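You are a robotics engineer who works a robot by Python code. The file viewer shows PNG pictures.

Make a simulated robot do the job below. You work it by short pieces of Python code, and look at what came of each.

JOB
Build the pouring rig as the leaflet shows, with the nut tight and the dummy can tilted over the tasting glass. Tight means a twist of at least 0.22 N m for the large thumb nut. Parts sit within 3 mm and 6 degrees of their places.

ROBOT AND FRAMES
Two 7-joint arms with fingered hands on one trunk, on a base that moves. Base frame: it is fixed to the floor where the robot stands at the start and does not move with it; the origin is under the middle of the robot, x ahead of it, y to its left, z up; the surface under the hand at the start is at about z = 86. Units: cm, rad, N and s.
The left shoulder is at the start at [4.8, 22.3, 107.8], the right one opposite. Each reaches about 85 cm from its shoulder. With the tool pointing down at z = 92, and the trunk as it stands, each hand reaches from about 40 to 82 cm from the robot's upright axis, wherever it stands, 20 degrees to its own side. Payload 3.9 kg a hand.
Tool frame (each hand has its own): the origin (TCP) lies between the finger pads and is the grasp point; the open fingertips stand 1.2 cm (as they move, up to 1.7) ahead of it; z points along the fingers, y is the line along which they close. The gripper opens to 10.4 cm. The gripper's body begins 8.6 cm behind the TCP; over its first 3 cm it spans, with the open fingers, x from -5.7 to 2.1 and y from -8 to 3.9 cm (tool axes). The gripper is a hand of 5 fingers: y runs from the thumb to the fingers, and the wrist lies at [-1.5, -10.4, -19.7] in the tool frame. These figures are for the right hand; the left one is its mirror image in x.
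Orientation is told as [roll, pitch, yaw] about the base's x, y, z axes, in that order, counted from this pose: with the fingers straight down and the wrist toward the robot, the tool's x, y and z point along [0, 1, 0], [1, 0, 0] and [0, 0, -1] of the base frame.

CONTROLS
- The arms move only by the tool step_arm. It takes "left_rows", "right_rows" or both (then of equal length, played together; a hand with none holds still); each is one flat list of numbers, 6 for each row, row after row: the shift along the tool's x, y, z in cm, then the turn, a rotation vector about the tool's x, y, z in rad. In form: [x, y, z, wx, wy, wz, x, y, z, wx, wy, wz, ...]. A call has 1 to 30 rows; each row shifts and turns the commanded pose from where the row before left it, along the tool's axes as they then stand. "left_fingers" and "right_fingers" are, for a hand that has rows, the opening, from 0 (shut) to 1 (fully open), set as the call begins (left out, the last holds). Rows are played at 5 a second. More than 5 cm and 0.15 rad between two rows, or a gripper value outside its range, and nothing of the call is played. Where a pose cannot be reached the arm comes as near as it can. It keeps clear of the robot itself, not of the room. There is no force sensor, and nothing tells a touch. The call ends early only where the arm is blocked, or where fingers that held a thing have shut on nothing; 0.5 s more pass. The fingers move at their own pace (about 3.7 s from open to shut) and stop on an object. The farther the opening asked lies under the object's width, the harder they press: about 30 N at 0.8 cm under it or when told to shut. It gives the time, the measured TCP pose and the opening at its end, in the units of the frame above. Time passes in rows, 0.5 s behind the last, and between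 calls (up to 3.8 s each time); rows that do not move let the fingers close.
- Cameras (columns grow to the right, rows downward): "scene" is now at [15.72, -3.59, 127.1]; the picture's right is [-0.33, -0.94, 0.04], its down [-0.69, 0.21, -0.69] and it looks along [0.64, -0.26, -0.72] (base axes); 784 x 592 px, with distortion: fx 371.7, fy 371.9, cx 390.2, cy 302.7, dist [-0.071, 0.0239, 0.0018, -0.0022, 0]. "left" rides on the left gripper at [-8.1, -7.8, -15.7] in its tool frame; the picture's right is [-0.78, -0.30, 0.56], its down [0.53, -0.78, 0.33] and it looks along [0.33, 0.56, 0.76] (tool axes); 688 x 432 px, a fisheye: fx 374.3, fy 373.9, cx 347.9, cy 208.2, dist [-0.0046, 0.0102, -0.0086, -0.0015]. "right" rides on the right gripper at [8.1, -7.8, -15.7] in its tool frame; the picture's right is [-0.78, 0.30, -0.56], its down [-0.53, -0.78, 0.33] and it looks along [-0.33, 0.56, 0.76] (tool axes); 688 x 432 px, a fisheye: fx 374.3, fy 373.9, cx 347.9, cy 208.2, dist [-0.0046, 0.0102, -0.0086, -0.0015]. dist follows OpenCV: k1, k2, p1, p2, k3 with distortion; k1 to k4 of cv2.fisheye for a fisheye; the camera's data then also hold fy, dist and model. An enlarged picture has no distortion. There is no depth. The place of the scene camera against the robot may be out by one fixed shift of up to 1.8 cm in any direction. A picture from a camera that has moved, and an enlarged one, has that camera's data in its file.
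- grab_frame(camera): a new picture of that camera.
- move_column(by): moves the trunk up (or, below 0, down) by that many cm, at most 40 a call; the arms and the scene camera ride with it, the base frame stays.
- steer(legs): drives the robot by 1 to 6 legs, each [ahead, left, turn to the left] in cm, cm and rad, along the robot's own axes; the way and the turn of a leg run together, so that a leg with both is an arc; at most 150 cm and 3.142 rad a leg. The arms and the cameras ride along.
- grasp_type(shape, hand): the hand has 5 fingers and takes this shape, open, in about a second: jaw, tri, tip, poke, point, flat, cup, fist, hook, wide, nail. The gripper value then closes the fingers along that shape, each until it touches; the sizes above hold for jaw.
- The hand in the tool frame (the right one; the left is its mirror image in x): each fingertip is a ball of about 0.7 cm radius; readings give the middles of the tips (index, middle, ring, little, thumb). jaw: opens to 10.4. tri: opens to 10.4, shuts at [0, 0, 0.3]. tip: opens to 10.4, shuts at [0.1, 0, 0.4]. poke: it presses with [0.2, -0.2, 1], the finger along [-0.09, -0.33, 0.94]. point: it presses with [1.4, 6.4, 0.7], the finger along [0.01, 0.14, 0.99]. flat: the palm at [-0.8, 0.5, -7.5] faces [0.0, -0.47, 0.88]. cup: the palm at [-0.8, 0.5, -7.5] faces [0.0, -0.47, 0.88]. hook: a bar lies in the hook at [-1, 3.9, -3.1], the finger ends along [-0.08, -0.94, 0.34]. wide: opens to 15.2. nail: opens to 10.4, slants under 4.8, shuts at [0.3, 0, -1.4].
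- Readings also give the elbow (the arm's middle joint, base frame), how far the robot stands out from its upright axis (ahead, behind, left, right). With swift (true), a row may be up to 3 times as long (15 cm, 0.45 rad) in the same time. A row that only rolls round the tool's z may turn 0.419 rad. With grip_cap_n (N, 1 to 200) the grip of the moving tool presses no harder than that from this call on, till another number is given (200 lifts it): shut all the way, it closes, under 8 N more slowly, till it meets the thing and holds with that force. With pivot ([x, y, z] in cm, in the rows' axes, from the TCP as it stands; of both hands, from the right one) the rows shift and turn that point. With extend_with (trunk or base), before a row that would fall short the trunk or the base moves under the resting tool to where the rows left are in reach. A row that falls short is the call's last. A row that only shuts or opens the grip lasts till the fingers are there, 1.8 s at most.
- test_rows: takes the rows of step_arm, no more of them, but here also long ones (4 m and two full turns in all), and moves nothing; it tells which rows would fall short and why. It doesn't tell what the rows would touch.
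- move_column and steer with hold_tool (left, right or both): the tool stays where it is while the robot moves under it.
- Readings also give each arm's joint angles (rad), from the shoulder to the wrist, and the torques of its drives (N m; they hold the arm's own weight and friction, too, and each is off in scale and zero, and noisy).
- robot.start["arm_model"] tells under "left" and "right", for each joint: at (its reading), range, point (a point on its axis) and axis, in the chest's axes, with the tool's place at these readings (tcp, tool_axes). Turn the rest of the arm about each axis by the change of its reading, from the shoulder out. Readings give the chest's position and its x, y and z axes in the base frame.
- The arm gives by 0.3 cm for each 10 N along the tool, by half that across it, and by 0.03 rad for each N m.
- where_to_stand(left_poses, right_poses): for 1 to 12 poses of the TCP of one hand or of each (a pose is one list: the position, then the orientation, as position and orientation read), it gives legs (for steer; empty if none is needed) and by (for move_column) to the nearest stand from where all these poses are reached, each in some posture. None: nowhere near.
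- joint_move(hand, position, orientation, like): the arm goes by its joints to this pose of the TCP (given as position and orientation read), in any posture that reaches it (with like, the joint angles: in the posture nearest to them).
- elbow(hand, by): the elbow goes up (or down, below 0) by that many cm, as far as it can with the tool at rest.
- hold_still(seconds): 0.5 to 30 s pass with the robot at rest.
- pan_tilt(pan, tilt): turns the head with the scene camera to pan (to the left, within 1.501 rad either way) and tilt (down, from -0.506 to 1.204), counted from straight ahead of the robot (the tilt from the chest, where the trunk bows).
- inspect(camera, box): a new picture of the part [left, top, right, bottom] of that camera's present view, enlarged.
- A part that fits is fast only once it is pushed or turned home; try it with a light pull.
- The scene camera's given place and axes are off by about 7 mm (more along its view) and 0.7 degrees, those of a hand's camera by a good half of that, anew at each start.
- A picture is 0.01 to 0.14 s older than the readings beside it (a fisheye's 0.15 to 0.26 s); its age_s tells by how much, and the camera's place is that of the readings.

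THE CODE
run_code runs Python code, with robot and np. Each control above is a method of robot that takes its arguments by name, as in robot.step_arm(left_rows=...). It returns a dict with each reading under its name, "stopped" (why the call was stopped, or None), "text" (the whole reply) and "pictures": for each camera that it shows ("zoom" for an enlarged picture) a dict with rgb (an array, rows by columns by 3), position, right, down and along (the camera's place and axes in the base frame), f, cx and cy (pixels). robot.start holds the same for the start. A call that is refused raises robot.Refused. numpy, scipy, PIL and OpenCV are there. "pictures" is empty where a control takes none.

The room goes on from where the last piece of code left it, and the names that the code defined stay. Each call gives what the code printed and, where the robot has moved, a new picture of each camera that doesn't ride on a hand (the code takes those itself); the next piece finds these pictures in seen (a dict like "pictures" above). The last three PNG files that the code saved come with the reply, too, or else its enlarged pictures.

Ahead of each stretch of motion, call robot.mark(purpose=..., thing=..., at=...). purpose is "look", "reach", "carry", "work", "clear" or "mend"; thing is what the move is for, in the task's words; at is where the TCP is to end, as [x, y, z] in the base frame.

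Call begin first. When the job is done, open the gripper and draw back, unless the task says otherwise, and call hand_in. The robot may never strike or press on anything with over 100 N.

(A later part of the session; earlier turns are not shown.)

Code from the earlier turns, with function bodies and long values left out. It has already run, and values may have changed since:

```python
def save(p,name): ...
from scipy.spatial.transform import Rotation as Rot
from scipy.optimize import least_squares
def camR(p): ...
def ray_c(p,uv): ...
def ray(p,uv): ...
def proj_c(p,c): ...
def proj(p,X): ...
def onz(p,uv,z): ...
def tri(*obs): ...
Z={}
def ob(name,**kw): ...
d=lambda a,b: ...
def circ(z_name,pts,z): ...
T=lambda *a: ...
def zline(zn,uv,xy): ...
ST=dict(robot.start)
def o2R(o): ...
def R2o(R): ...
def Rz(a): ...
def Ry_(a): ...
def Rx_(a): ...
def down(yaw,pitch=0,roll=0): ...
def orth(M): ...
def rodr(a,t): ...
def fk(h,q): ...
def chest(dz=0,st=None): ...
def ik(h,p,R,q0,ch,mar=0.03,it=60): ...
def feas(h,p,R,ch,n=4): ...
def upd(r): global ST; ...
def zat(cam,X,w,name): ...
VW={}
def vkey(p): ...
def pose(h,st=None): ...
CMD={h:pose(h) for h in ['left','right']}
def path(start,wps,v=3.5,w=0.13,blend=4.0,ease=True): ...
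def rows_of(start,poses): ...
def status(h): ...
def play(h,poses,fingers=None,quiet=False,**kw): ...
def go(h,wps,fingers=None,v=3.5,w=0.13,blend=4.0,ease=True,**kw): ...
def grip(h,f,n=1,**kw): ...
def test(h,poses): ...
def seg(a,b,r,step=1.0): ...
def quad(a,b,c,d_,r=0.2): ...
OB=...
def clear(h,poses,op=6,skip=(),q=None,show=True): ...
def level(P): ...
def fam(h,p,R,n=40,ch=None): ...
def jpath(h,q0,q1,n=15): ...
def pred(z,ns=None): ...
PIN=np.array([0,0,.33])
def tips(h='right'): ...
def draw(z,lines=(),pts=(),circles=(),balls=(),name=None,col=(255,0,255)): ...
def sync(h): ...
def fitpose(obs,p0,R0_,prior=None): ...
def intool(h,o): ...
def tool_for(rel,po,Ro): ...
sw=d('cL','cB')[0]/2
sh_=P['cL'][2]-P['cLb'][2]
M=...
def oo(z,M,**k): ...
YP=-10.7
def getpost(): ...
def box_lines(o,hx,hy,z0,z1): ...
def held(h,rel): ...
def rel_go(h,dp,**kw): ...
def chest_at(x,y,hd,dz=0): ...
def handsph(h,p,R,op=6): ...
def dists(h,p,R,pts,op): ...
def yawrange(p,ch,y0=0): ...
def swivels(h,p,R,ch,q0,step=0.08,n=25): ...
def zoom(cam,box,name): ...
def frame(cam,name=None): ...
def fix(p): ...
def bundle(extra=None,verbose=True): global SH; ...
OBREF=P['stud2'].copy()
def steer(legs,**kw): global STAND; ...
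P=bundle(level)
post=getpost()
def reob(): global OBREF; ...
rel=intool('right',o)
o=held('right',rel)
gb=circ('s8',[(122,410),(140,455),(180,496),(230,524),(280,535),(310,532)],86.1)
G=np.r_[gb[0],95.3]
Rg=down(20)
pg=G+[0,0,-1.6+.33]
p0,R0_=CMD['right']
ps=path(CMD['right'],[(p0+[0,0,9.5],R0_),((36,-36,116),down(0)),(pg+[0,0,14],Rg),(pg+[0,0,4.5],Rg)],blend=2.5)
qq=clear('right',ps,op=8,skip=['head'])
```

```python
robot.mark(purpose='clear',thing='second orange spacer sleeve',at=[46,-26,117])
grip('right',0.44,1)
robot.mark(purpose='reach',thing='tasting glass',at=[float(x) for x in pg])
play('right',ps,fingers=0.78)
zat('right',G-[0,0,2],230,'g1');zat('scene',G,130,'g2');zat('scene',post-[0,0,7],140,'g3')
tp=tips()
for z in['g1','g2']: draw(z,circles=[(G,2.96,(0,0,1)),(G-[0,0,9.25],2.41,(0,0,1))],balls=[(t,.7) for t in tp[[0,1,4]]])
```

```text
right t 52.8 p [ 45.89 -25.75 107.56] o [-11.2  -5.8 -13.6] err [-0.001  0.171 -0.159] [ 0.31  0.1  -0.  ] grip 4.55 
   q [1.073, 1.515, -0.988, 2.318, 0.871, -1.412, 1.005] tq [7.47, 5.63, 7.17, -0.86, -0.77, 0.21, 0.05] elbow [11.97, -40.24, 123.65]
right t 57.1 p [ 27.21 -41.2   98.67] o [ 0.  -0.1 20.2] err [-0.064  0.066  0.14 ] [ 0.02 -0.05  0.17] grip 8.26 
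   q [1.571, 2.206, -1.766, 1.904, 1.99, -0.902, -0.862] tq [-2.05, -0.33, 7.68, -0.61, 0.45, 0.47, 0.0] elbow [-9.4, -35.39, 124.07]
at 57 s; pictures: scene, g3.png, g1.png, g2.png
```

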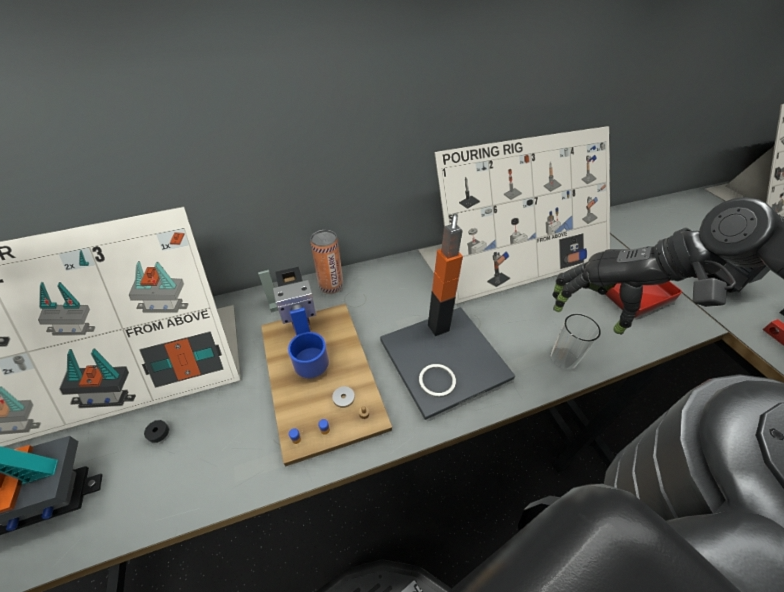

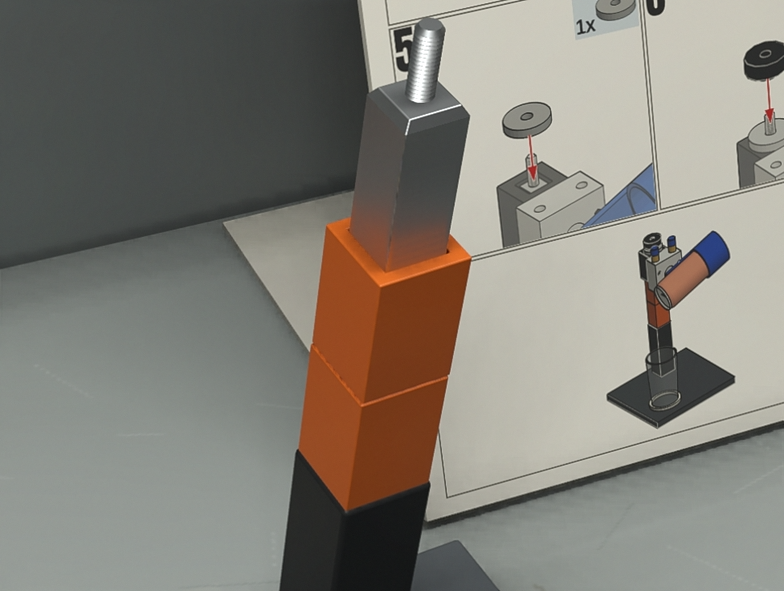

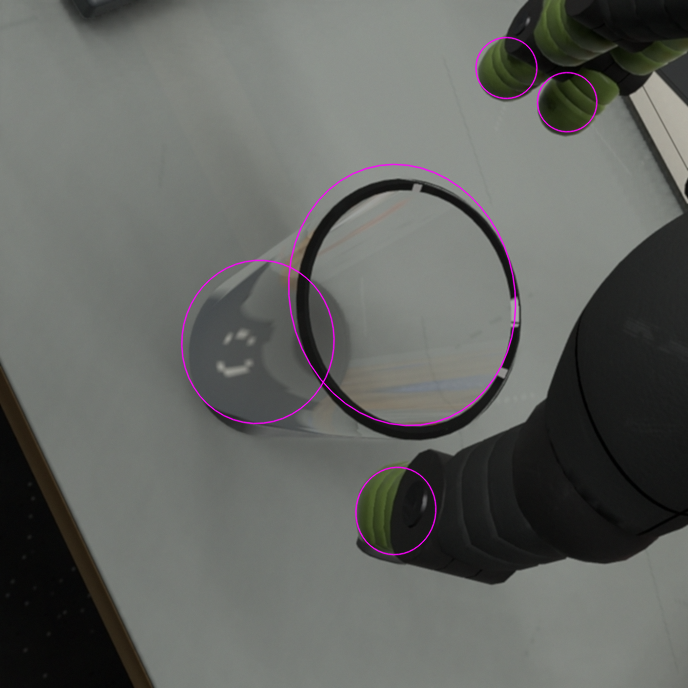

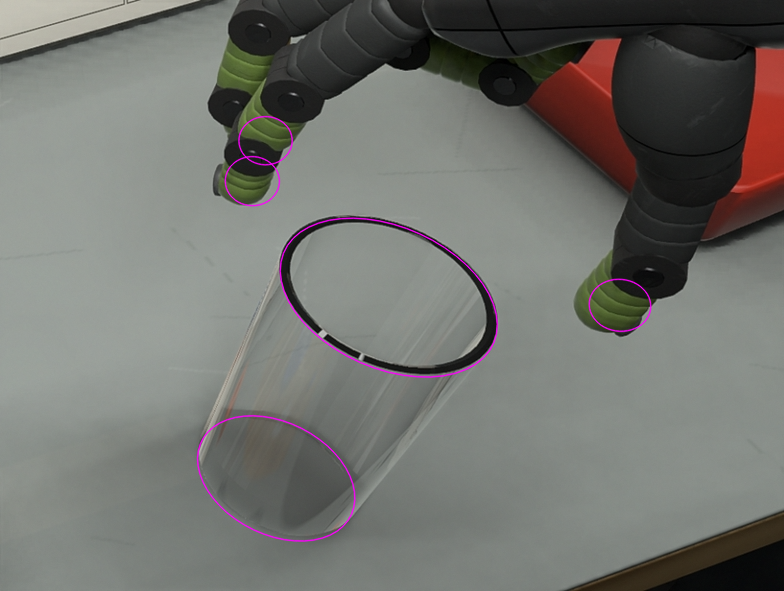

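```python
c=circ('g1',[(296,300),(325,218),(402,178),(480,215),(521,320),(490,405),(420,440),(335,400)],95.3);print(c)
pg=np.r_[c[0],95.3-1.6+.33]
sync('right');go('right',[(pg,Rg)],v=2,fingers=0.74)
grip('right',0.0,3,grip_cap_n=10);print(ST['right_fingertips'])
zat('right',G-[0,0,2],250,'g1');draw('g1',circles=[(np.r_[c[0],95.3],2.96,(0,0,1)),(np.r_[c[0],86.05],2.41,(0,0,1))])
rel=intool('right',(np.r_[c[0],86.0],np.eye(3)))
RING=np.array([37.1,-18.44,87.34])
pr,Rr=tool_for(rel,RING,Rz(10))
robot.mark(purpose='carry',thing='tasting glass',at=[float(x) for x in pr])
go('right',[(pg+[0,0,6.5],Rg),(pr+[-1,-1,5],Rr),(pr+[0,0,1.6],Rr)],v=2.8,blend=2.5)
o=held('right',rel);print(o[0])
zat('right',RING+[0,0,4],250,'g2');zat('scene',RING+[0,0,5],130,'g3')
for z in['g2','g3']: draw(z,circles=[(o[0]+[0,0,9.3],2.96,(0,0,1)),(o[0],2.41,(0,0,1)),(RING+[0,0,.4],2.6,(0,0,1))])
```

```text
(array([ 27.164, -41.621]), np.float64(5.866), 0.017)
right t 58.5 p [ 27.32 -41.6   93.72] o [ 0.1 -0.1 19.8] err [ 0.156  0.021 -0.31 ] [ 0.07 -0.03 -0.18] grip 7.8 
   q [1.606, 2.166, -1.932, 1.848, 1.995, -0.787, -0.939] tq [-2.41, 0.22, 7.29, 0.21, 0.34, 0.42, 0.02] elbow [-8.73, -36.0, 123.19]
right t 60.8 p [ 27.28 -41.6   93.69] o [ 0.1  0.  19.7] err [ 0.116  0.021 -0.34 ] [ 0.05  0.02 -0.29] grip 5.04 
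   q [1.606, 2.166, -1.932, 1.85, 1.993, -0.785, -0.937] tq [-1.8, -0.79, 7.95, -0.02, 0.52, 0.46, 0.02] elbow [-8.73, -36.0, 123.19]
[[0.91, 3.13, 0.4], [-0.86, 3.1, 0.37], [-2.46, -0.75, -6.27], [-3.65, -0.7, -6.8], [0.04, -3.35, 0.36]]
right t 64.4 p [ 37.55 -18.35  96.45] o [ 0.2 -0.3 29.3] err [ 0.339  0.05  -0.18 ] [ 0.24 -0.19 -0.37] grip 5.04 
   q [1.374, 1.742, -1.726, 2.354, 1.218, -0.653, 0.195] tq [4.57, 2.93, 7.03, 0.8, -0.04, 0.85, -0.01] elbow [4.66, -40.37, 124.83]
[ 37.465 -18.357  88.76 ]
at 64 s; pictures: scene, g1.png, g2.png, g3.png
```

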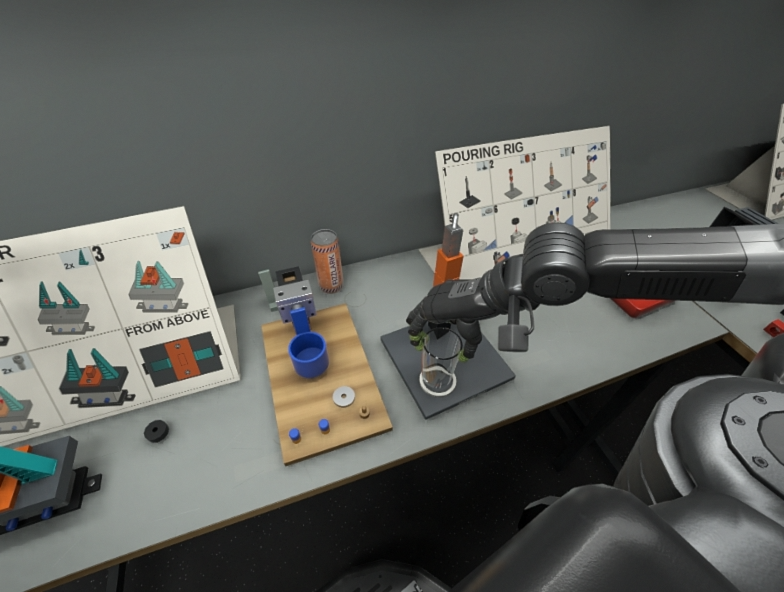

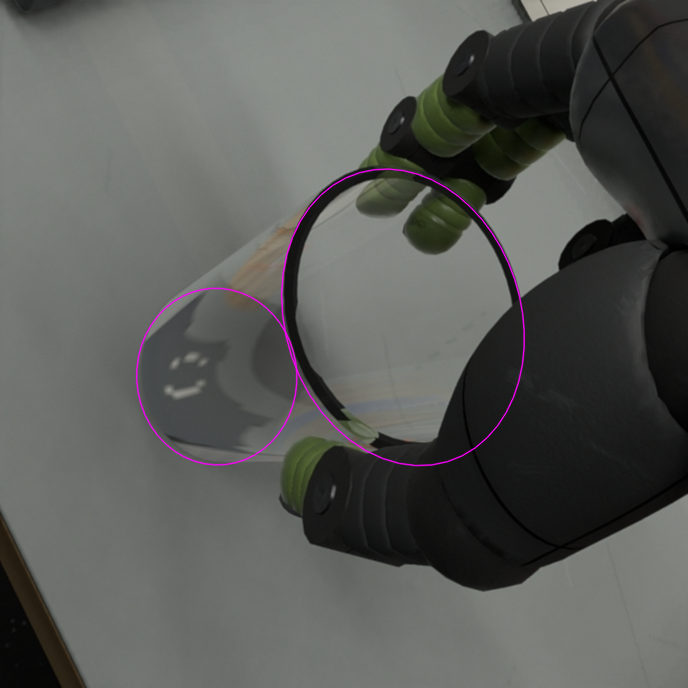

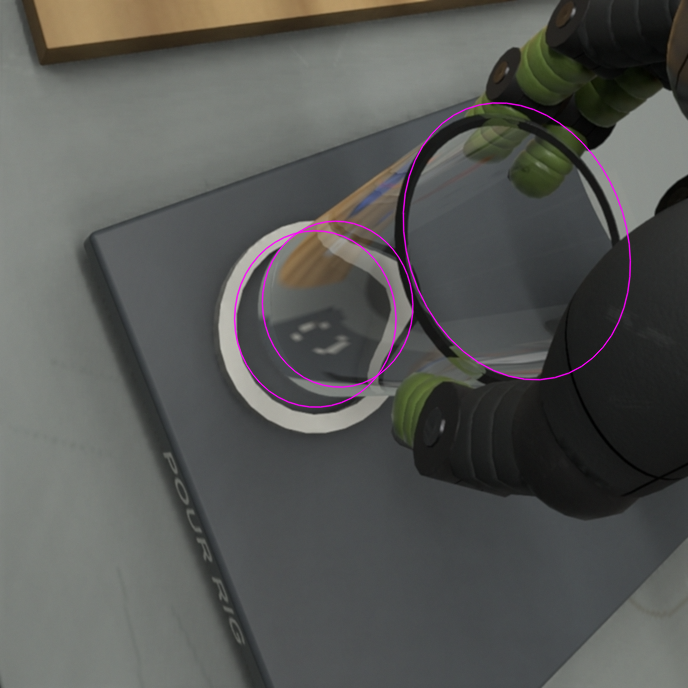

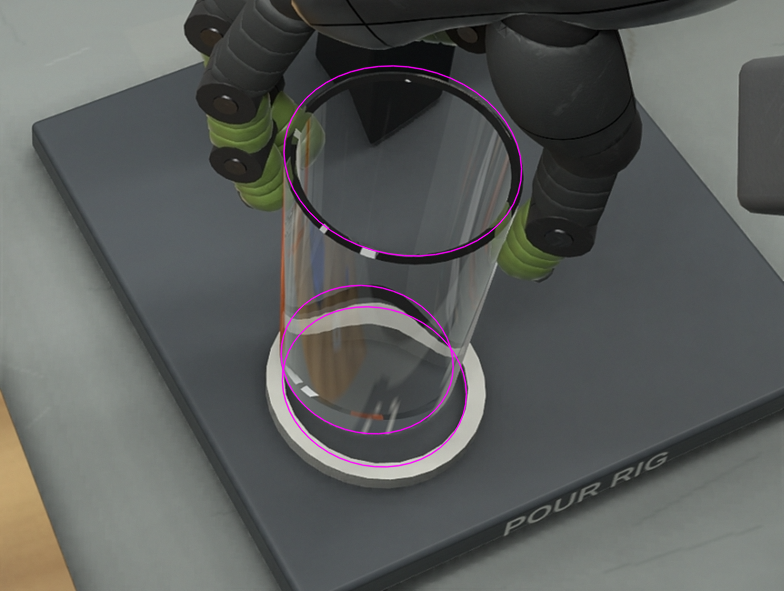

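```python
TT=np.linspace(0,2*np.pi,721)[:,None]
def cdist(p,c,R,r,pts):
    uv=proj(p,c+r*(np.cos(TT)*R[:,0]+np.sin(TT)*R[:,1]));out=[]
    for q in np.array(pts,float):
        i=min(719,np.argmin(((uv-q)**2).sum(1)));t=uv[i+1]-uv[i];t/=np.linalg.norm(t);e=q-uv[i];out.append(t[0]*e[1]-t[1]*e[0])
    return out
def fitcyl(obs,p0,tilt=0.05,zprior=None,points=()):
    fx={o[0]:fix(Z[o[0]]) for o in list(obs)+list(points)}
    def res(x):
        R=Rot.from_rotvec([x[3],x[4],0]).as_matrix();r=[]
        for z,h,rad,pts in obs: r+=cdist(fx[z],x[:3]+R[:,2]*h,R,rad,pts)
        for z,h,uv in points: r+=list(proj(fx[z],x[:3]+R[:,2]*h)[0]-uv)
        r+=[x[3]/tilt,x[4]/tilt]
        if zprior: r.append((x[2]-zprior[0])/zprior[1])
        return np.array(r)
    s=least_squares(res,np.r_[p0,0,0],diff_step=None);R=Rot.from_rotvec([s.x[3],s.x[4],0]).as_matrix()
    print('cyl',s.x[:3],'tilt',np.degrees(s.x[3:]).round(2),'rms px',np.sqrt((s.fun**2).mean()).round(2));return s.x[:3],R
o=fitcyl([('g2',9.3,2.95,[(395,235),(405,180),(440,130),(490,113),(540,125),(590,170),(615,220),(402,290),(430,345)]),('g2',0.05,2.41,[(259,300),(263,335),(285,372),(320,393),(268,265)]),
 ('g3',9.3,2.95,[(286,160),(310,100),(390,69),(470,95),(521,175),(500,235),(420,264),(340,245),(300,205)]),('g3',0.05,2.41,[(284,370),(310,415),(375,436),(425,420)])],o[0])
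rg=fitcyl([('g2',0,3.1,[(218,325),(240,255),(300,222),(240,395),(310,433),(370,412)]),('g3',0,3.1,[(267,380),(285,435),(385,479),(460,450),(485,395),(470,345)])],RING+[0,0,.4],tilt=.001)
```

```text
cyl [ 37.456 -18.463  88.414] tilt [-0.1  -0.44] rms px 2.38
cyl [ 37.144 -18.614  87.528] tilt [-0.    0.01] rms px 2.11
at 64 s; pictures: none, as the robot has not moved
```

```python
def servo(h,targets,quiet=True,**kw):
    # each step aims from the measured pose, so that the arm's small lag is taken out on the way
    for p,R in targets:
        sync(h);go(h,[(p,R)],quiet=True,**kw)
        m=pose(h);print('  ',m[0],'err',m[0]-p,np.degrees(Rot.from_matrix(m[1]@R.T).as_rotvec()).round(2),'tq',ST[h+'_joint torques'])
p0,R0_=pose('right');dx=np.r_[(rg[0]-o[0])[:2],0]
servo('right',[(p0+dx-[0,0,.45],R0_),(p0+dx-[0,0,1.25],R0_)])
zat('right',RING+[0,0,4],250,'g2');zat('scene',RING+[0,0,3],110,'g3')
```

```text
[ 37.04 -18.53  96.12] err [-0.198 -0.029  0.12 ] [-0.37  0.19  0.06] tq [3.96, 2.05, 7.27, 0.98, -0.13, 0.77, 0.08]
   [ 37.13 -18.38  95.26] err [-0.108  0.121  0.06 ] [ 0.21 -0.02  0.12] tq [3.25, 2.08, 5.84, 0.36, -0.15, 0.46, 0.01]
at 66 s; pictures: scene, g2.png, g3.png
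```

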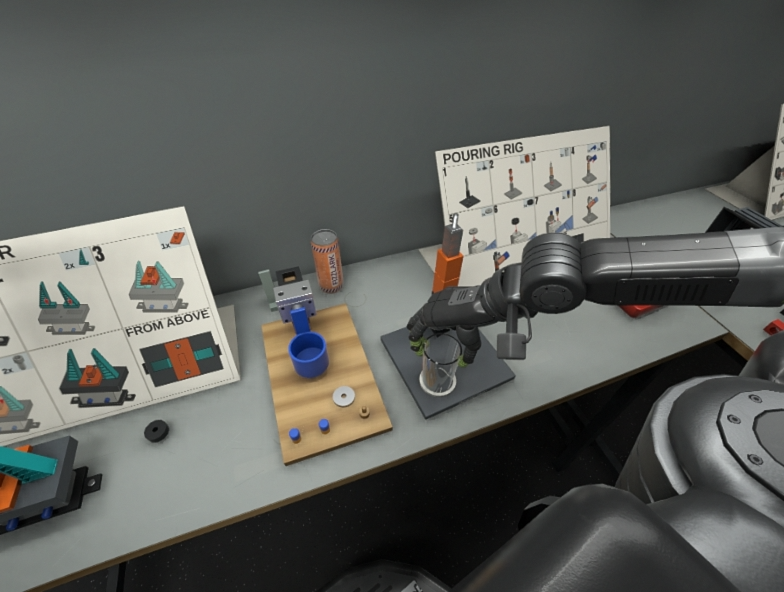

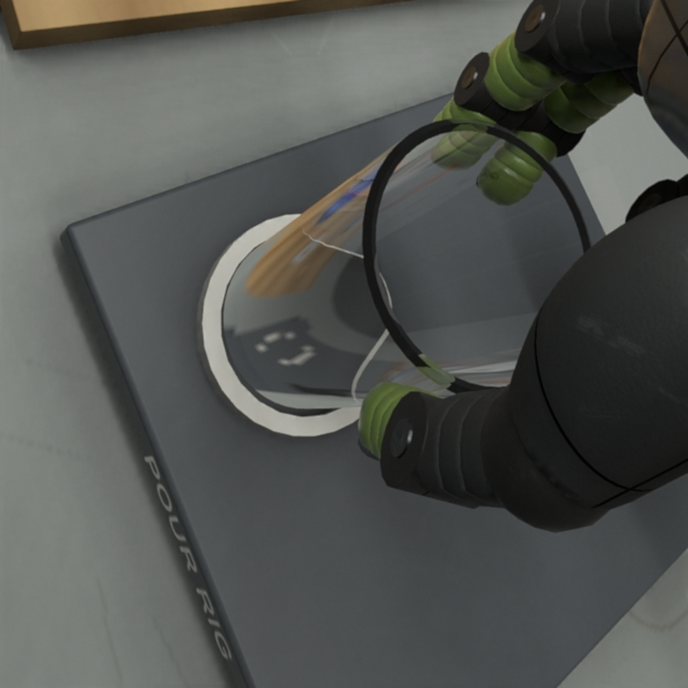

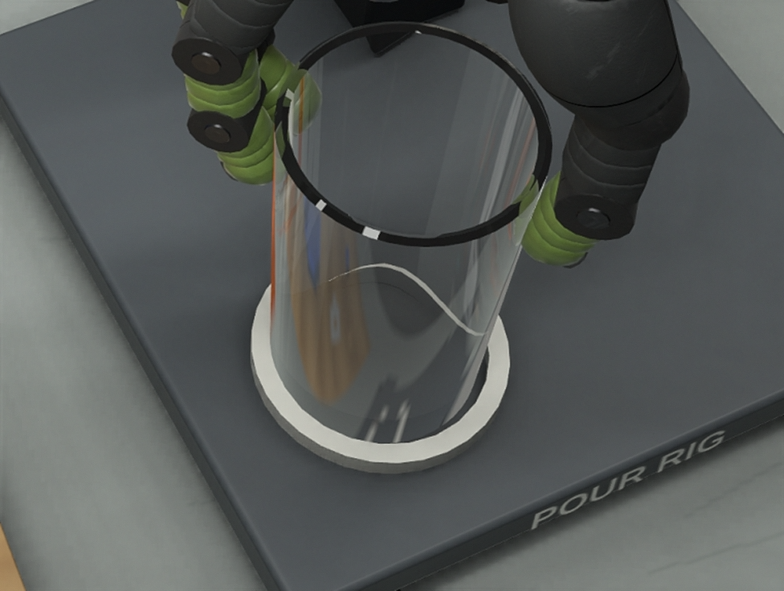

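```python
robot.mark(purpose='clear',thing='tasting glass',at=[37,-18.4,103])
grip('right',0.76,1)
OB['glass']=seg((37.1,-18.5,88),(37.1,-18.5,94.5),3.4)
hc=np.mean([onz(fix(Z['w3']),uv,P['kBL'][2]) for uv in [(407,96),(480,108),(466,167),(391,158)]],0)
hc2=np.mean([onz(fix(Z['l1']),uv,P['kBL'][2]) for uv in [(301,170),(383,145),(416,198),(330,223)]],0)
bc=np.mean([P[n] for n in['bBL','bBR','bFL','bFR']],0);print(hc,hc2,bc,d('hR','hL'),d('bFR','bFL'),d('bBR','bBL'),d('bFL','bBL'),d('kBR','kBL'))
print('black bottom',zline('r7',(619,370),P['kBR'][:2]),P['kBR'],'silver bottom',zline('r7',(553,421),P['bBR'][:2]))
YH=-16.2;H0=((hc+hc2)/2,Rz(YH))
for n in['hL','hR','bBL','bBR','bFL','bFR','kBL','kBR']: print(n,H0[1].T@(P[n]-H0[0]))
Rk=down(YH+90);pk=bc+[0,0,-1.9+.33]
p0,R0_=CMD['right']
ps=path(CMD['right'],[(p0+[0,0,7],R0_),((43,-7,106),down(45)),(pk+[0,0,7],Rk),(pk+[0,0,4.2],Rk)],blend=3)
qq=clear('right',ps,op=8);test('right',ps+[(pk,Rk)])
relH=(Rk.T@(H0[0]-pk),Rk.T@H0[1]);ph,Rh=tool_for(relH,post,Rz(YP));print(ph)
ps2=path((pk,Rk),[(pk+[0,0,8],Rk),(pk+[-5,-5,20],Rh),(ph+[0,0,9.5],Rh),(ph,Rh)]);clear('right',ps2,q=qq,skip=['head']);test('right',ps+[(pk,Rk)]+ps2)
```

```text
right t 67.4 p [ 37.36 -18.3   95.02] o [ 0.3 -0.4 29.5] err [ 0.122  0.201 -0.18 ] [ 0.21 -0.02  0.12] grip 7.98 
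   q [1.346, 1.73, -1.758, 2.339, 1.166, -0.607, 0.218] tq [4.29, 2.69, 6.57, 0.78, -0.06, 0.69, 0.02] elbow [5.06, -40.43, 124.64]
[ 61.321  -5.034 100.435] [ 61.267  -5.032 100.435] [ 57.789  -4.044 100.52 ] (np.float64(3.783), np.float64(73.9)) (np.float64(5.684), np.float64(73.8)) (np.float64(5.747), np.float64(73.9)) (np.float64(3.216), np.float64(-15.3)) (np.float64(3.954), np.float64(74.3))
black bottom (np.float64(95.554), np.float64(0.08)) [ 62.637  -7.486 100.432] silver bottom (np.float64(95.338), np.float64(0.048))
hL [-3.775  1.863  0.089]
hR [-3.767 -1.92   0.092]
bBL [-2.037  2.855  0.089]
bBR [-2.028 -2.892  0.09 ]
bFL [-5.253  2.805  0.08 ]
bFR [-5.252 -2.879  0.079]
kBL [1.936 1.973 0.   ]
kBR [ 1.974 -1.981 -0.003]
{('post', 'hand'): (3.6, 1), ('glass', 'hand'): (0.6, 0), ('head', 'hand'): (1.8, 12), ('post', 'arm'): (6.0, 12)} q [ 1.463  0.848 -1.451  1.517  1.906 -1.092 -0.725] elbow [ 31.186 -31.405 122.048]
every row is in reach
right fingertips at the last pose, as now bent (base frame): [[58.2, 0.7, 98.4], [59.8, 0.3, 98.4], [59.9, -5.4, 104.4], [61.1, -5.7, 105.1], [56.4, -8.7, 98.5]]
[ 42.152 -25.391 109.256]
{('post', 'hand'): (0.2, 15), ('post', 'arm'): (4.2, 0)} q [ 1.543  1.509 -1.395  1.737  2.182 -1.447 -1.154] elbow [ 12.07  -40.633 124.607]
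every row is in reach
right fingertips at the last pose, as now bent (base frame): [[42.1, -20.7, 108.7], [43.8, -21.0, 108.7], [44.5, -26.6, 114.7], [45.7, -26.8, 115.4], [41.3, -30.2, 108.8]]
at 67 s; pictures: scene
```

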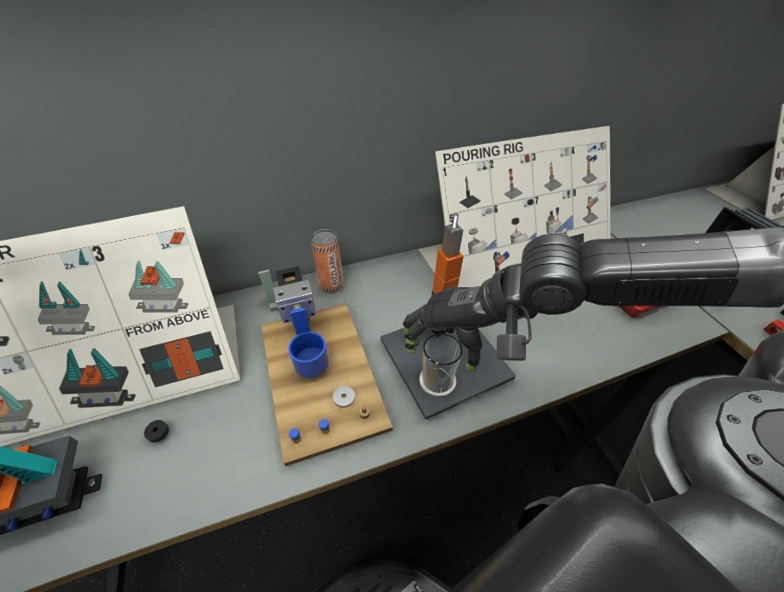

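```python
Rk=down(YH+90,0,-10);pk=bc+[0,0,-1.8]-Rk@PIN
robot.mark(purpose='reach',thing='head with the blue cradle',at=[float(x) for x in pk])
sync('right');p0,R0_=CMD['right']
ps=path(CMD['right'],[(p0+[0,0,7],R0_),((43,-7,106),down(45)),(pk+[0,0,7],Rk),(pk+[0,0,4.2],Rk)],blend=3)
clear('right',ps,op=8);play('right',ps)
zat('right',bc,250,'h1');pred('h1',['hL','hR','bBL','bBR','bFL','bFR','kBL','kBR']);zat('scene',bc,130,'h2');zat('scene',RING+[0,0,3],110,'g3')
tp=tips();draw('h2',balls=[(t,.7) for t in tp[[0,1,4]]]);draw('g3',circles=[(RING+[0,0,9.3],2.95,(0,0,1))])
```

```text
{('post', 'hand'): (3.6, 0), ('glass', 'hand'): (0.4, 0), ('head', 'hand'): (1.8, 12), ('post', 'arm'): (6.7, 12)} q [ 1.472  0.913 -1.475  1.681  1.737 -0.962 -0.657] elbow [ 29.634 -32.861 122.375]
right t 71.3 p [ 57.58  -4.09 103.23] o [-10.1   0.2  73.7] err [-0.154 -0.062 -0.015] [-0.19 -0.03 -0.06] grip 7.99 
   q [1.487, 0.925, -1.489, 1.7, 1.735, -0.958, -0.646] tq [15.55, 1.09, 8.31, -0.19, 0.13, 0.73, 0.08] elbow [29.45, -33.12, 122.75]
h1 {'hL': (383, 235), 'hR': (330, 376), 'bBL': (441, 237), 'bBR': (369, 449), 'bFL': (354, 173), 'bFR': (264, 387), 'kBL': (523, 337), 'kBR': (487, 477)}
at 71 s; pictures: scene, h1.png, h2.png, g3.png
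```

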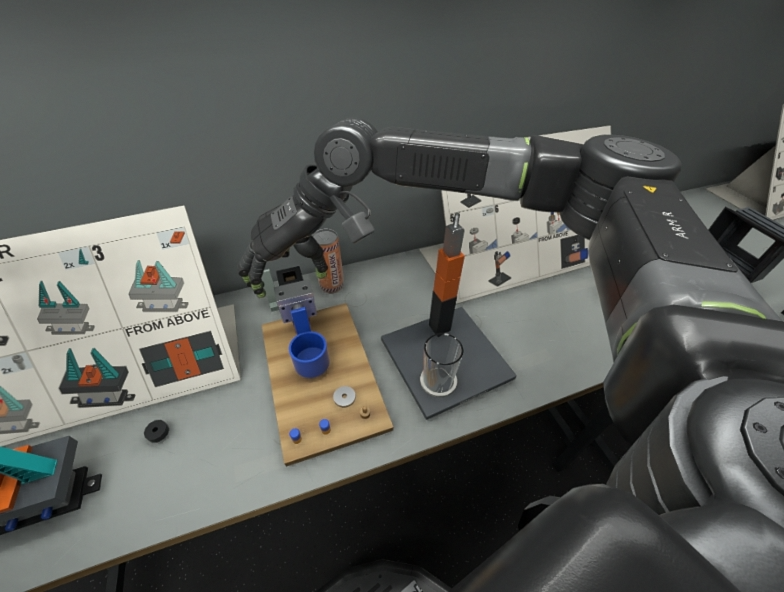

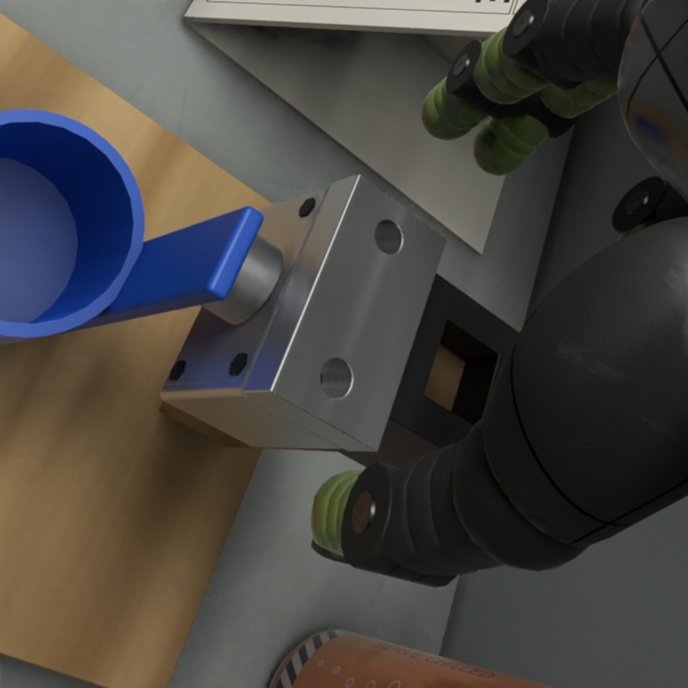

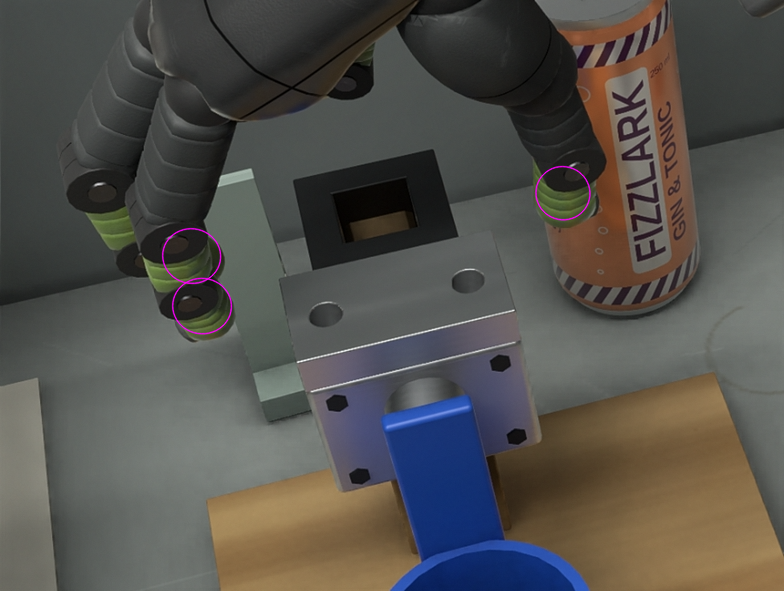

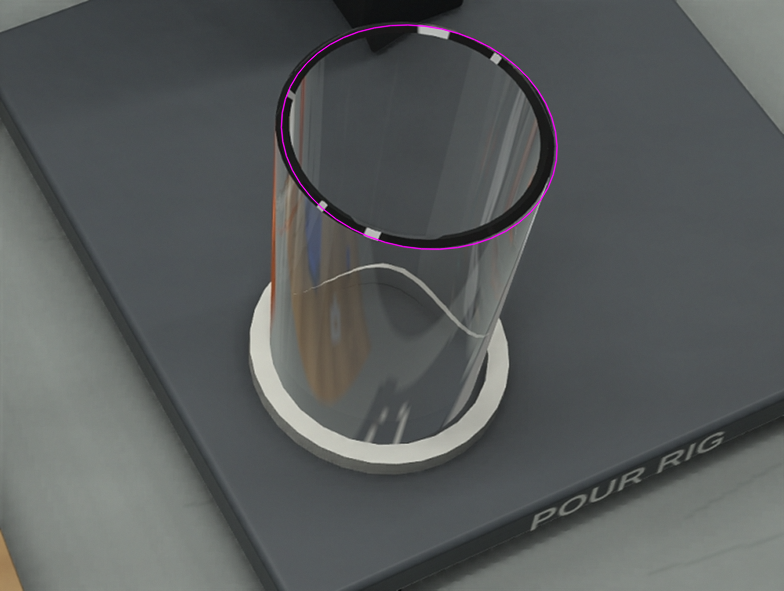

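```python
ob('h1',hL=(389,237),hR=(337,378),bBL=(447,239),bBR=(377,451),bFL=(360,175),bFR=(271,390),oTL=(307,207),oTR=(239,364),oBR=(177,370))
ob('h2',hL=(326,314),hR=(468,282),bBL=(279,279),bBR=(498,230),bFL=(298,361),bFR=(518,310),kBL=(293,179),kBR=(433,149),oTL=(337,403),oTR=(500,363),oBL=(359,476),oBR=(516,437),wBL=(207,499),wBR=(715,373))
ob('s11',oTL=(265,299),oTR=(477,300),oBR=(500,414),oBL=(298,413));ob('l1',oBR=(497,357),oBL=(325,394))
P=bundle(level);post=getpost();reob()
hc=np.mean([onz(fix(Z['w3']),uv,P['kBL'][2]) for uv in [(407,96),(480,108),(466,167),(391,158)]]+[onz(fix(Z['l1']),uv,P['kBL'][2]) for uv in [(301,170),(383,145),(416,198),(330,223)]]+[onz(fix(Z['h2']),uv,P['kBL'][2]) for uv in [(331,192),(407,176),(418,226),(342,243)]],0)
H0=(hc,Rz(YH));HM={n:H0[1].T@(P[n]-H0[0]) for n in['hL','hR','bBL','bBR','bFL','bFR','kBL','kBR','oTL','oTR','oBL','oBR']};print(HM)
def local(z,X):
    # a world point as the hand's own readings would place it, by what picture z shows
    a=fix(Z[z]);v=VW.pop(vkey(Z[z]),None);b=fix(Z[z])
    if v is not None: VW[vkey(Z[z])]=v
    return b['position']+camR(b)@camR(a).T@(np.array(X)-a['position'])
bc=np.mean([P[n] for n in['bBL','bBR','bFL','bFR']],0);bl=local('h1',bc);print(bc,bl)
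pk=bl+[0,0,-1.8]-Rk@PIN
sync('right');go('right',[(pk,Rk)],v=2,fingers=0.70)
grip('right',0.0,3,grip_cap_n=28);print(ST['right_fingertips'])
robot.mark(purpose='carry',thing='head with the blue cradle',at=[42.1,-25.4,109.3])
p0,R0_=CMD['right']
play('right',[(p0+[0,0,z],R0_) for z in[.4,1.1,2,3,4,5,5.6]]);print(ST['right_fingertips'])
zat('right',bc+[-2,0,4],280,'h3');zat('scene',bc+[0,0,2],150,'h4')
```

```text
right [-0.051 -0.21  -0.361] [-0.142 -0.118  0.34 ] SO {0: array([ 0.059,  0.202, -0.001]), 1: array([-0.071, -0.113, -0.002]), 2: array([0., 0., 0.])} max view [0.071 0.087 0.219 0.002 0.001 0.001]
rms 0.032 worst [('r1', 'wBR', 0.16), ('h2', 'bBR', 0.14), ('r3', 'wFR', 0.13), ('t3', 'aL', 0.12), ('r3', 'pFR', 0.11)]
post [ 45.767 -26.034 110.757] [ 45.771 -26.015 112.969]
{'hL': array([-3.768,  1.863,  0.07 ]), 'hR': array([-3.762, -1.919,  0.071]), 'bBL': array([-2.02 ,  2.86 ,  0.073]), 'bBR': array([-2.018, -2.923,  0.076]), 'bFL': array([-5.244,  2.801,  0.061]), 'bFR': array([-5.248, -2.902,  0.061]), 'kBL': array([1.949, 1.971, 0.   ]), 'kBR': array([ 1.985, -1.979, -0.02 ]), 'oTL': array([-5.304,  2.154, -1.736]), 'oTR': array([-5.255, -2.22 , -1.75 ]), 'oBL': array([-5.206,  2.165, -4.826]), 'oBR': array([-5.226, -2.232, -4.813])}
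[ 57.853  -4.061 100.533] [ 57.897  -4.053 100.581]
right t 72.7 p [57.82 -4.15 99.21] o [-10.   -0.2  73.7] err [-0.022 -0.113  0.104] [ 0.17 -0.02 -0.12] grip 7.54 
   q [1.415, 0.918, -1.524, 1.67, 1.714, -0.871, -0.695] tq [15.56, 0.68, 8.28, -0.04, 0.24, 0.7, 0.02] elbow [29.29, -32.85, 121.31]
right t 74.7 p [57.83 -4.11 99.2 ] o [-10.   -0.2  73.7] err [-0.012 -0.073  0.094] [ 0.17 -0.02 -0.12] grip 4.62 
   q [1.415, 0.916, -1.524, 1.67, 1.714, -0.871, -0.693] tq [15.92, 1.33, 8.32, -0.22, 0.25, 0.63, -0.02] elbow [29.29, -32.85, 121.31]
[[0.92, 3.31, 0.42], [-0.86, 3.31, 0.3], [-2.53, -0.69, -6.33], [-3.58, -0.81, -6.8], [-0.06, -3.28, 0.29]]
right t 76.5 p [ 57.89  -3.93 104.74] o [-10.   -0.2  73.7] err [0.048 0.107 0.034] [ 0.17 -0.02 -0.12] grip 4.58 
   q [1.499, 0.918, -1.466, 1.691, 1.749, -0.984, -0.644] tq [17.97, 0.12, 9.76, -0.65, 0.4, 0.98, 0.05] elbow [29.56, -32.82, 123.07]
[[0.92, 3.31, 0.42], [-0.86, 3.31, 0.3], [-2.47, -0.46, -6.62], [-3.75, -0.44, -7.18], [-0.06, -3.28, 0.29]]
at 76 s; pictures: scene, h3.png, h4.png
```

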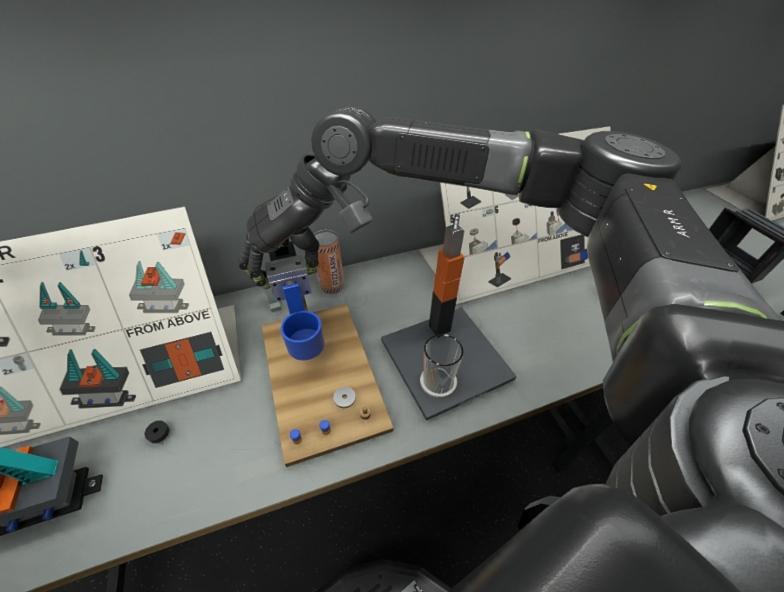

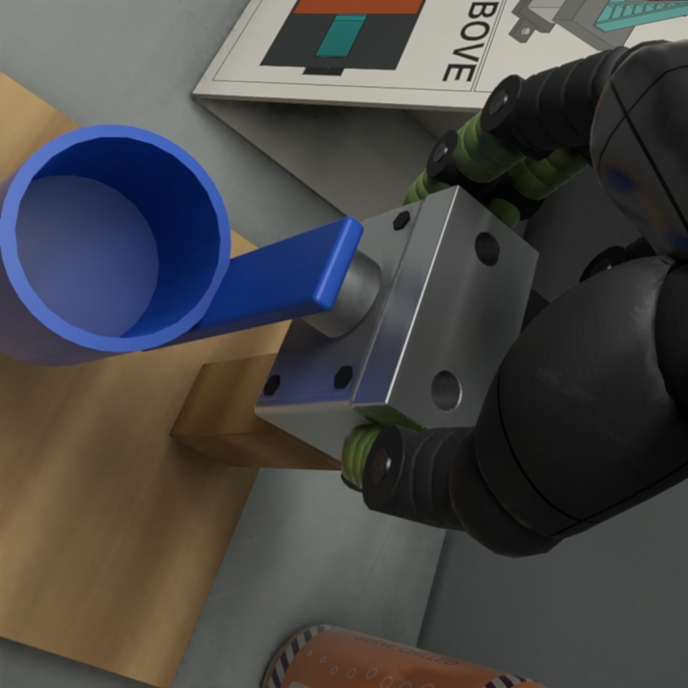

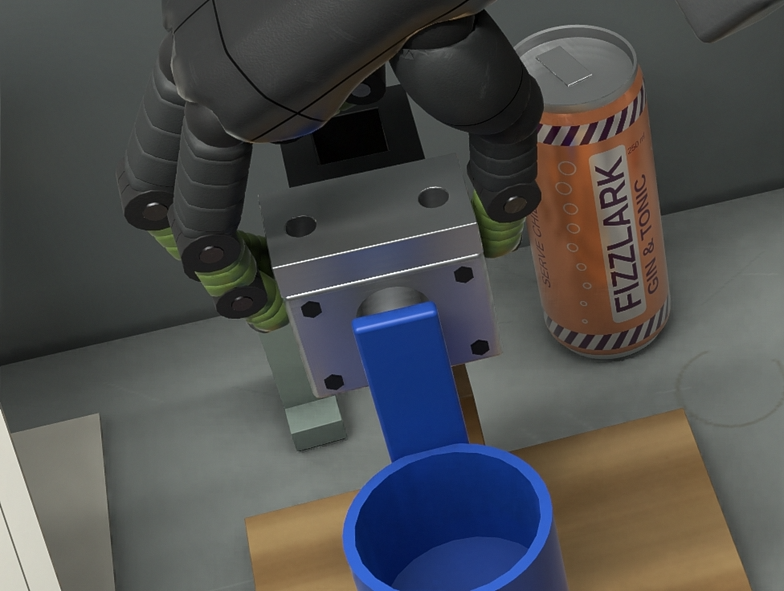

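```python
o3=oo('h3',HM,hL=(487,249),hR=(446,390),bFL=(458,185),bFR=(387,404),bBL=(539,253),oTL=(402,221),oTR=(344,377),oBR=(271,385))
o4=oo('h4',HM,hL=(301,227),hR=(433,197),bFL=(273,268),bFR=(477,222),bBL=(258,197),oTL=(311,309),oTR=(464,274),oBL=(334,382),oBR=(480,347))
o=fitpose(o3,hc+[0,0,5],Rz(YH));rel=intool('right',o);fitpose(o4,hc+[0,0,5],Rz(YH));fitpose(o3+o4,hc+[0,0,5],Rz(YH))
HB=4.9
ph,Rh=tool_for(rel,post+[0,0,HB],Rz(YP));print(ph,np.degrees(R2o(Rh)))
sync('right');p0,R0_=CMD['right']
ps=path(CMD['right'],[(p0+[-1,-1,7],R0_),(ph+[5,8,5.5],Rh),(ph+[0,0,5],Rh),(ph+[0,0,3.2],Rh)],v=2.6,blend=2.5);clear('right',ps,skip=['head'])
play('right',ps)
zat('right',post+[-3,0,1],250,'h5');pred('h5',['tFL','tFR','uFL','uFR','stud2']);zat('scene',post+[-2,0,2],150,'h6');pred('h6',['tFL','tBL','uFL','uBL','stud2'])
```

```text
fit [ 61.429  -4.975 106.023] rpy [ -0.13   0.24 -15.97] rms px 0.66
fit [ 61.386  -4.879 106.017] rpy [ -0.04   0.19 -15.86] rms px 0.47
fit [ 61.538  -4.916 105.881] rpy [  0.1    0.41 -15.7 ] rms px 0.79
[ 42.153 -25.316 114.359] [-10.21   -0.306  78.958]
{('post', 'hand'): (5.2, 15)} q [ 1.695  1.546 -1.287  1.793  2.172 -1.507 -1.09 ] elbow [ 10.72  -40.56  125.435]
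right t 80.7 p [ 42.2  -25.68 117.69] o [-9.9 -0.4 79. ] err [ 0.047 -0.364  0.131] [0.15 0.27 0.05] grip 4.53 
   q [1.681, 1.545, -1.265, 1.785, 2.175, -1.52, -1.091] tq [8.51, -1.82, 8.65, -1.34, 0.81, 0.85, 0.07] elbow [10.74, -40.29, 125.48]
h5 {'tFL': (429, 292), 'tFR': (411, 340), 'uFL': (421, 284), 'uFR': (398, 344), 'stud2': (487, 323)}
h6 {'tFL': (318, 349), 'tBL': (290, 319), 'uFL': (314, 363), 'uBL': (279, 325), 'stud2': (337, 260)}
at 81 s; pictures: scene, h5.png, h6.png
```

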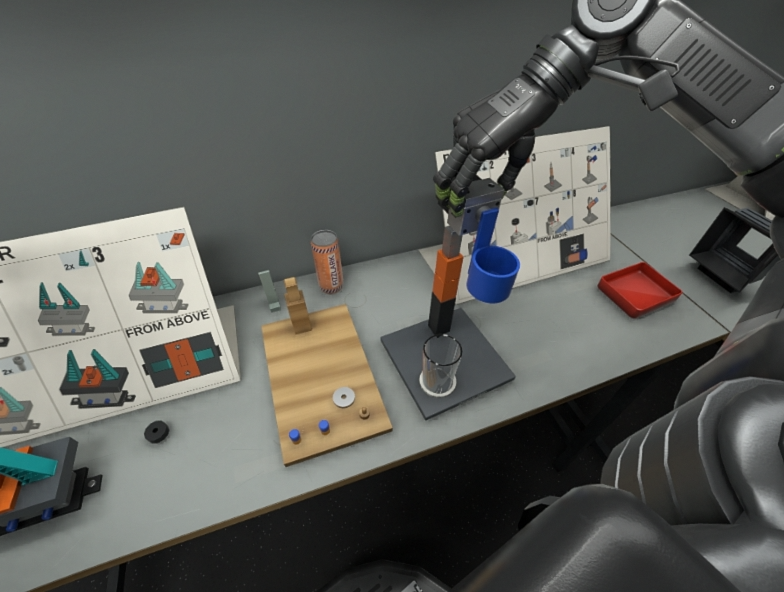

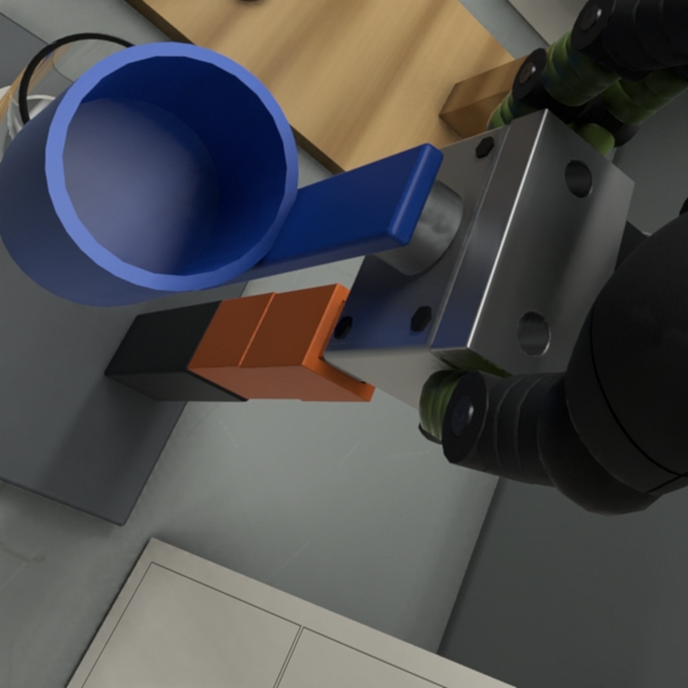

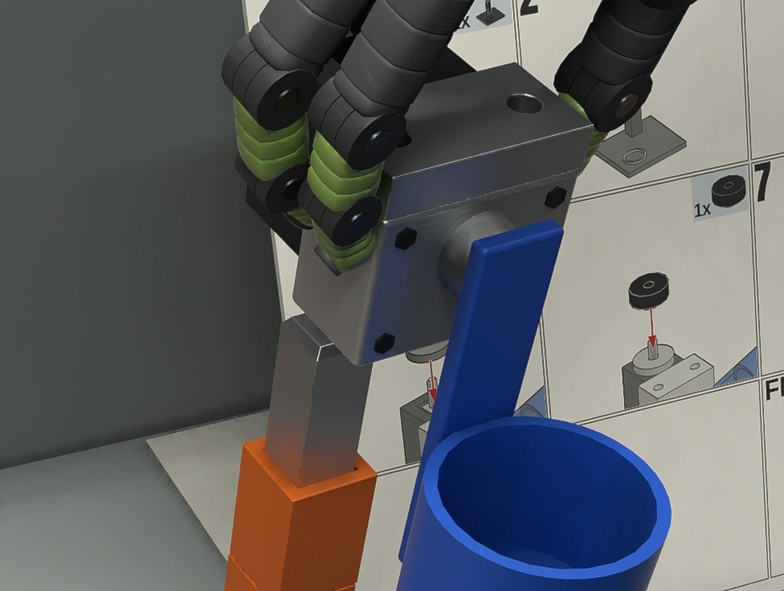

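```python
ob('h6',tFL=(321,347),tBL=(293,317),uFL=(317,361),uBL=(282,323),eBL=(244,444),eFL=(293,501),eFR=(378,476))
ob('h5',eFL=(337,284),eFR=(302,365),pBR=(122,524))
P=bundle(level);post=getpost();print(P['eFL'],P['eFR'],Rz(YP).T@(P['eFL']-post),Rz(YP).T@(P['eFR']-post),VW[vkey(Z['h5'])],VW[vkey(Z['h6'])])
o5=oo('h5',HM,hL=(579,179),hR=(533,334),bFL=(547,110),bFR=(469,348),bBL=(635,183),oTL=(485,147),oTR=(421,319),oBR=(343,328))
o6=oo('h6',HM,hR=(524,104),bFL=(392,177),bFR=(593,125),bBR=(516,62),oTL=(405,238),oTR=(555,197),oBL=(384,343))
print(held('right',rel)[0])
fitpose(o5,post+[0,0,8],Rz(YP));fitpose(o6,post+[0,0,8],Rz(YP));o=fitpose(o5+o6,post+[0,0,8],Rz(YP))
```

```text
right [-0.06  -0.223 -0.359] [-0.122 -0.107  0.339] SO {0: array([ 0.073,  0.16 , -0.   ]), 1: array([-0.069, -0.133, -0.001]), 2: array([0., 0., 0.])} max view [0.069 0.086 0.213 0.002 0.001 0.001]
rms 0.032 worst [('r1', 'wBR', 0.16), ('h2', 'bBR', 0.14), ('r3', 'wFR', 0.13), ('t3', 'aL', 0.12), ('r3', 'pFR', 0.11)]
post [ 45.804 -26.05  110.763] [ 45.807 -26.031 112.977]
[ 44.712 -24.445 105.771] [ 44.16  -27.336 105.744] [-1.371  1.375 -4.992] [-1.376 -1.568 -5.019] [-0.052 -0.043  0.01   0.001 -0.     0.   ] [-0.024  0.018  0.012 -0.    -0.001 -0.   ]
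[ 45.821 -26.397 118.969]
fit [ 45.946 -26.359 118.914] rpy [  0.23   0.1  -10.59] rms px 0.53
fit [ 46.041 -26.322 118.831] rpy [ -0.21   0.17 -11.15] rms px 0.47
fit [ 46.043 -26.322 118.819] rpy [  0.1    0.05 -10.73] rms px 0.93
at 81 s; pictures: none, as the robot has not moved
```

```python
rel=intool('right',o)
servo('right',[tool_for(rel,post+[0,0,HB+1.5],Rz(YP)),tool_for(rel,post+[0,0,HB+.4],Rz(YP))])
o=held('right',rel);print(o[0])
zat('right',post+[-3,0,1],250,'h7');zat('scene',post+[-2,0,1],130,'h8')
for z in['h7','h8']:
    draw(z,pts=[o[0]+o[1]@HM[n] for n in HM]+[P[n] for n in['eFL','eFR','pBR']])
```

```text
[ 41.78 -25.45 115.81] err [-0.181 -0.038 -0.221] [ 0.11  0.03 -0.03] tq [8.45, -0.99, 8.69, -1.57, 0.94, 0.74, 0.01]
   [ 41.96 -25.37 115.1 ] err [-0.001  0.042  0.169] [-0.19 -0.32  0.14] tq [8.83, -0.2, 8.98, -1.31, 0.79, 0.82, -0.01]
[ 45.798 -25.995 116.255]
at 82 s; pictures: scene, h7.png, h8.png
```

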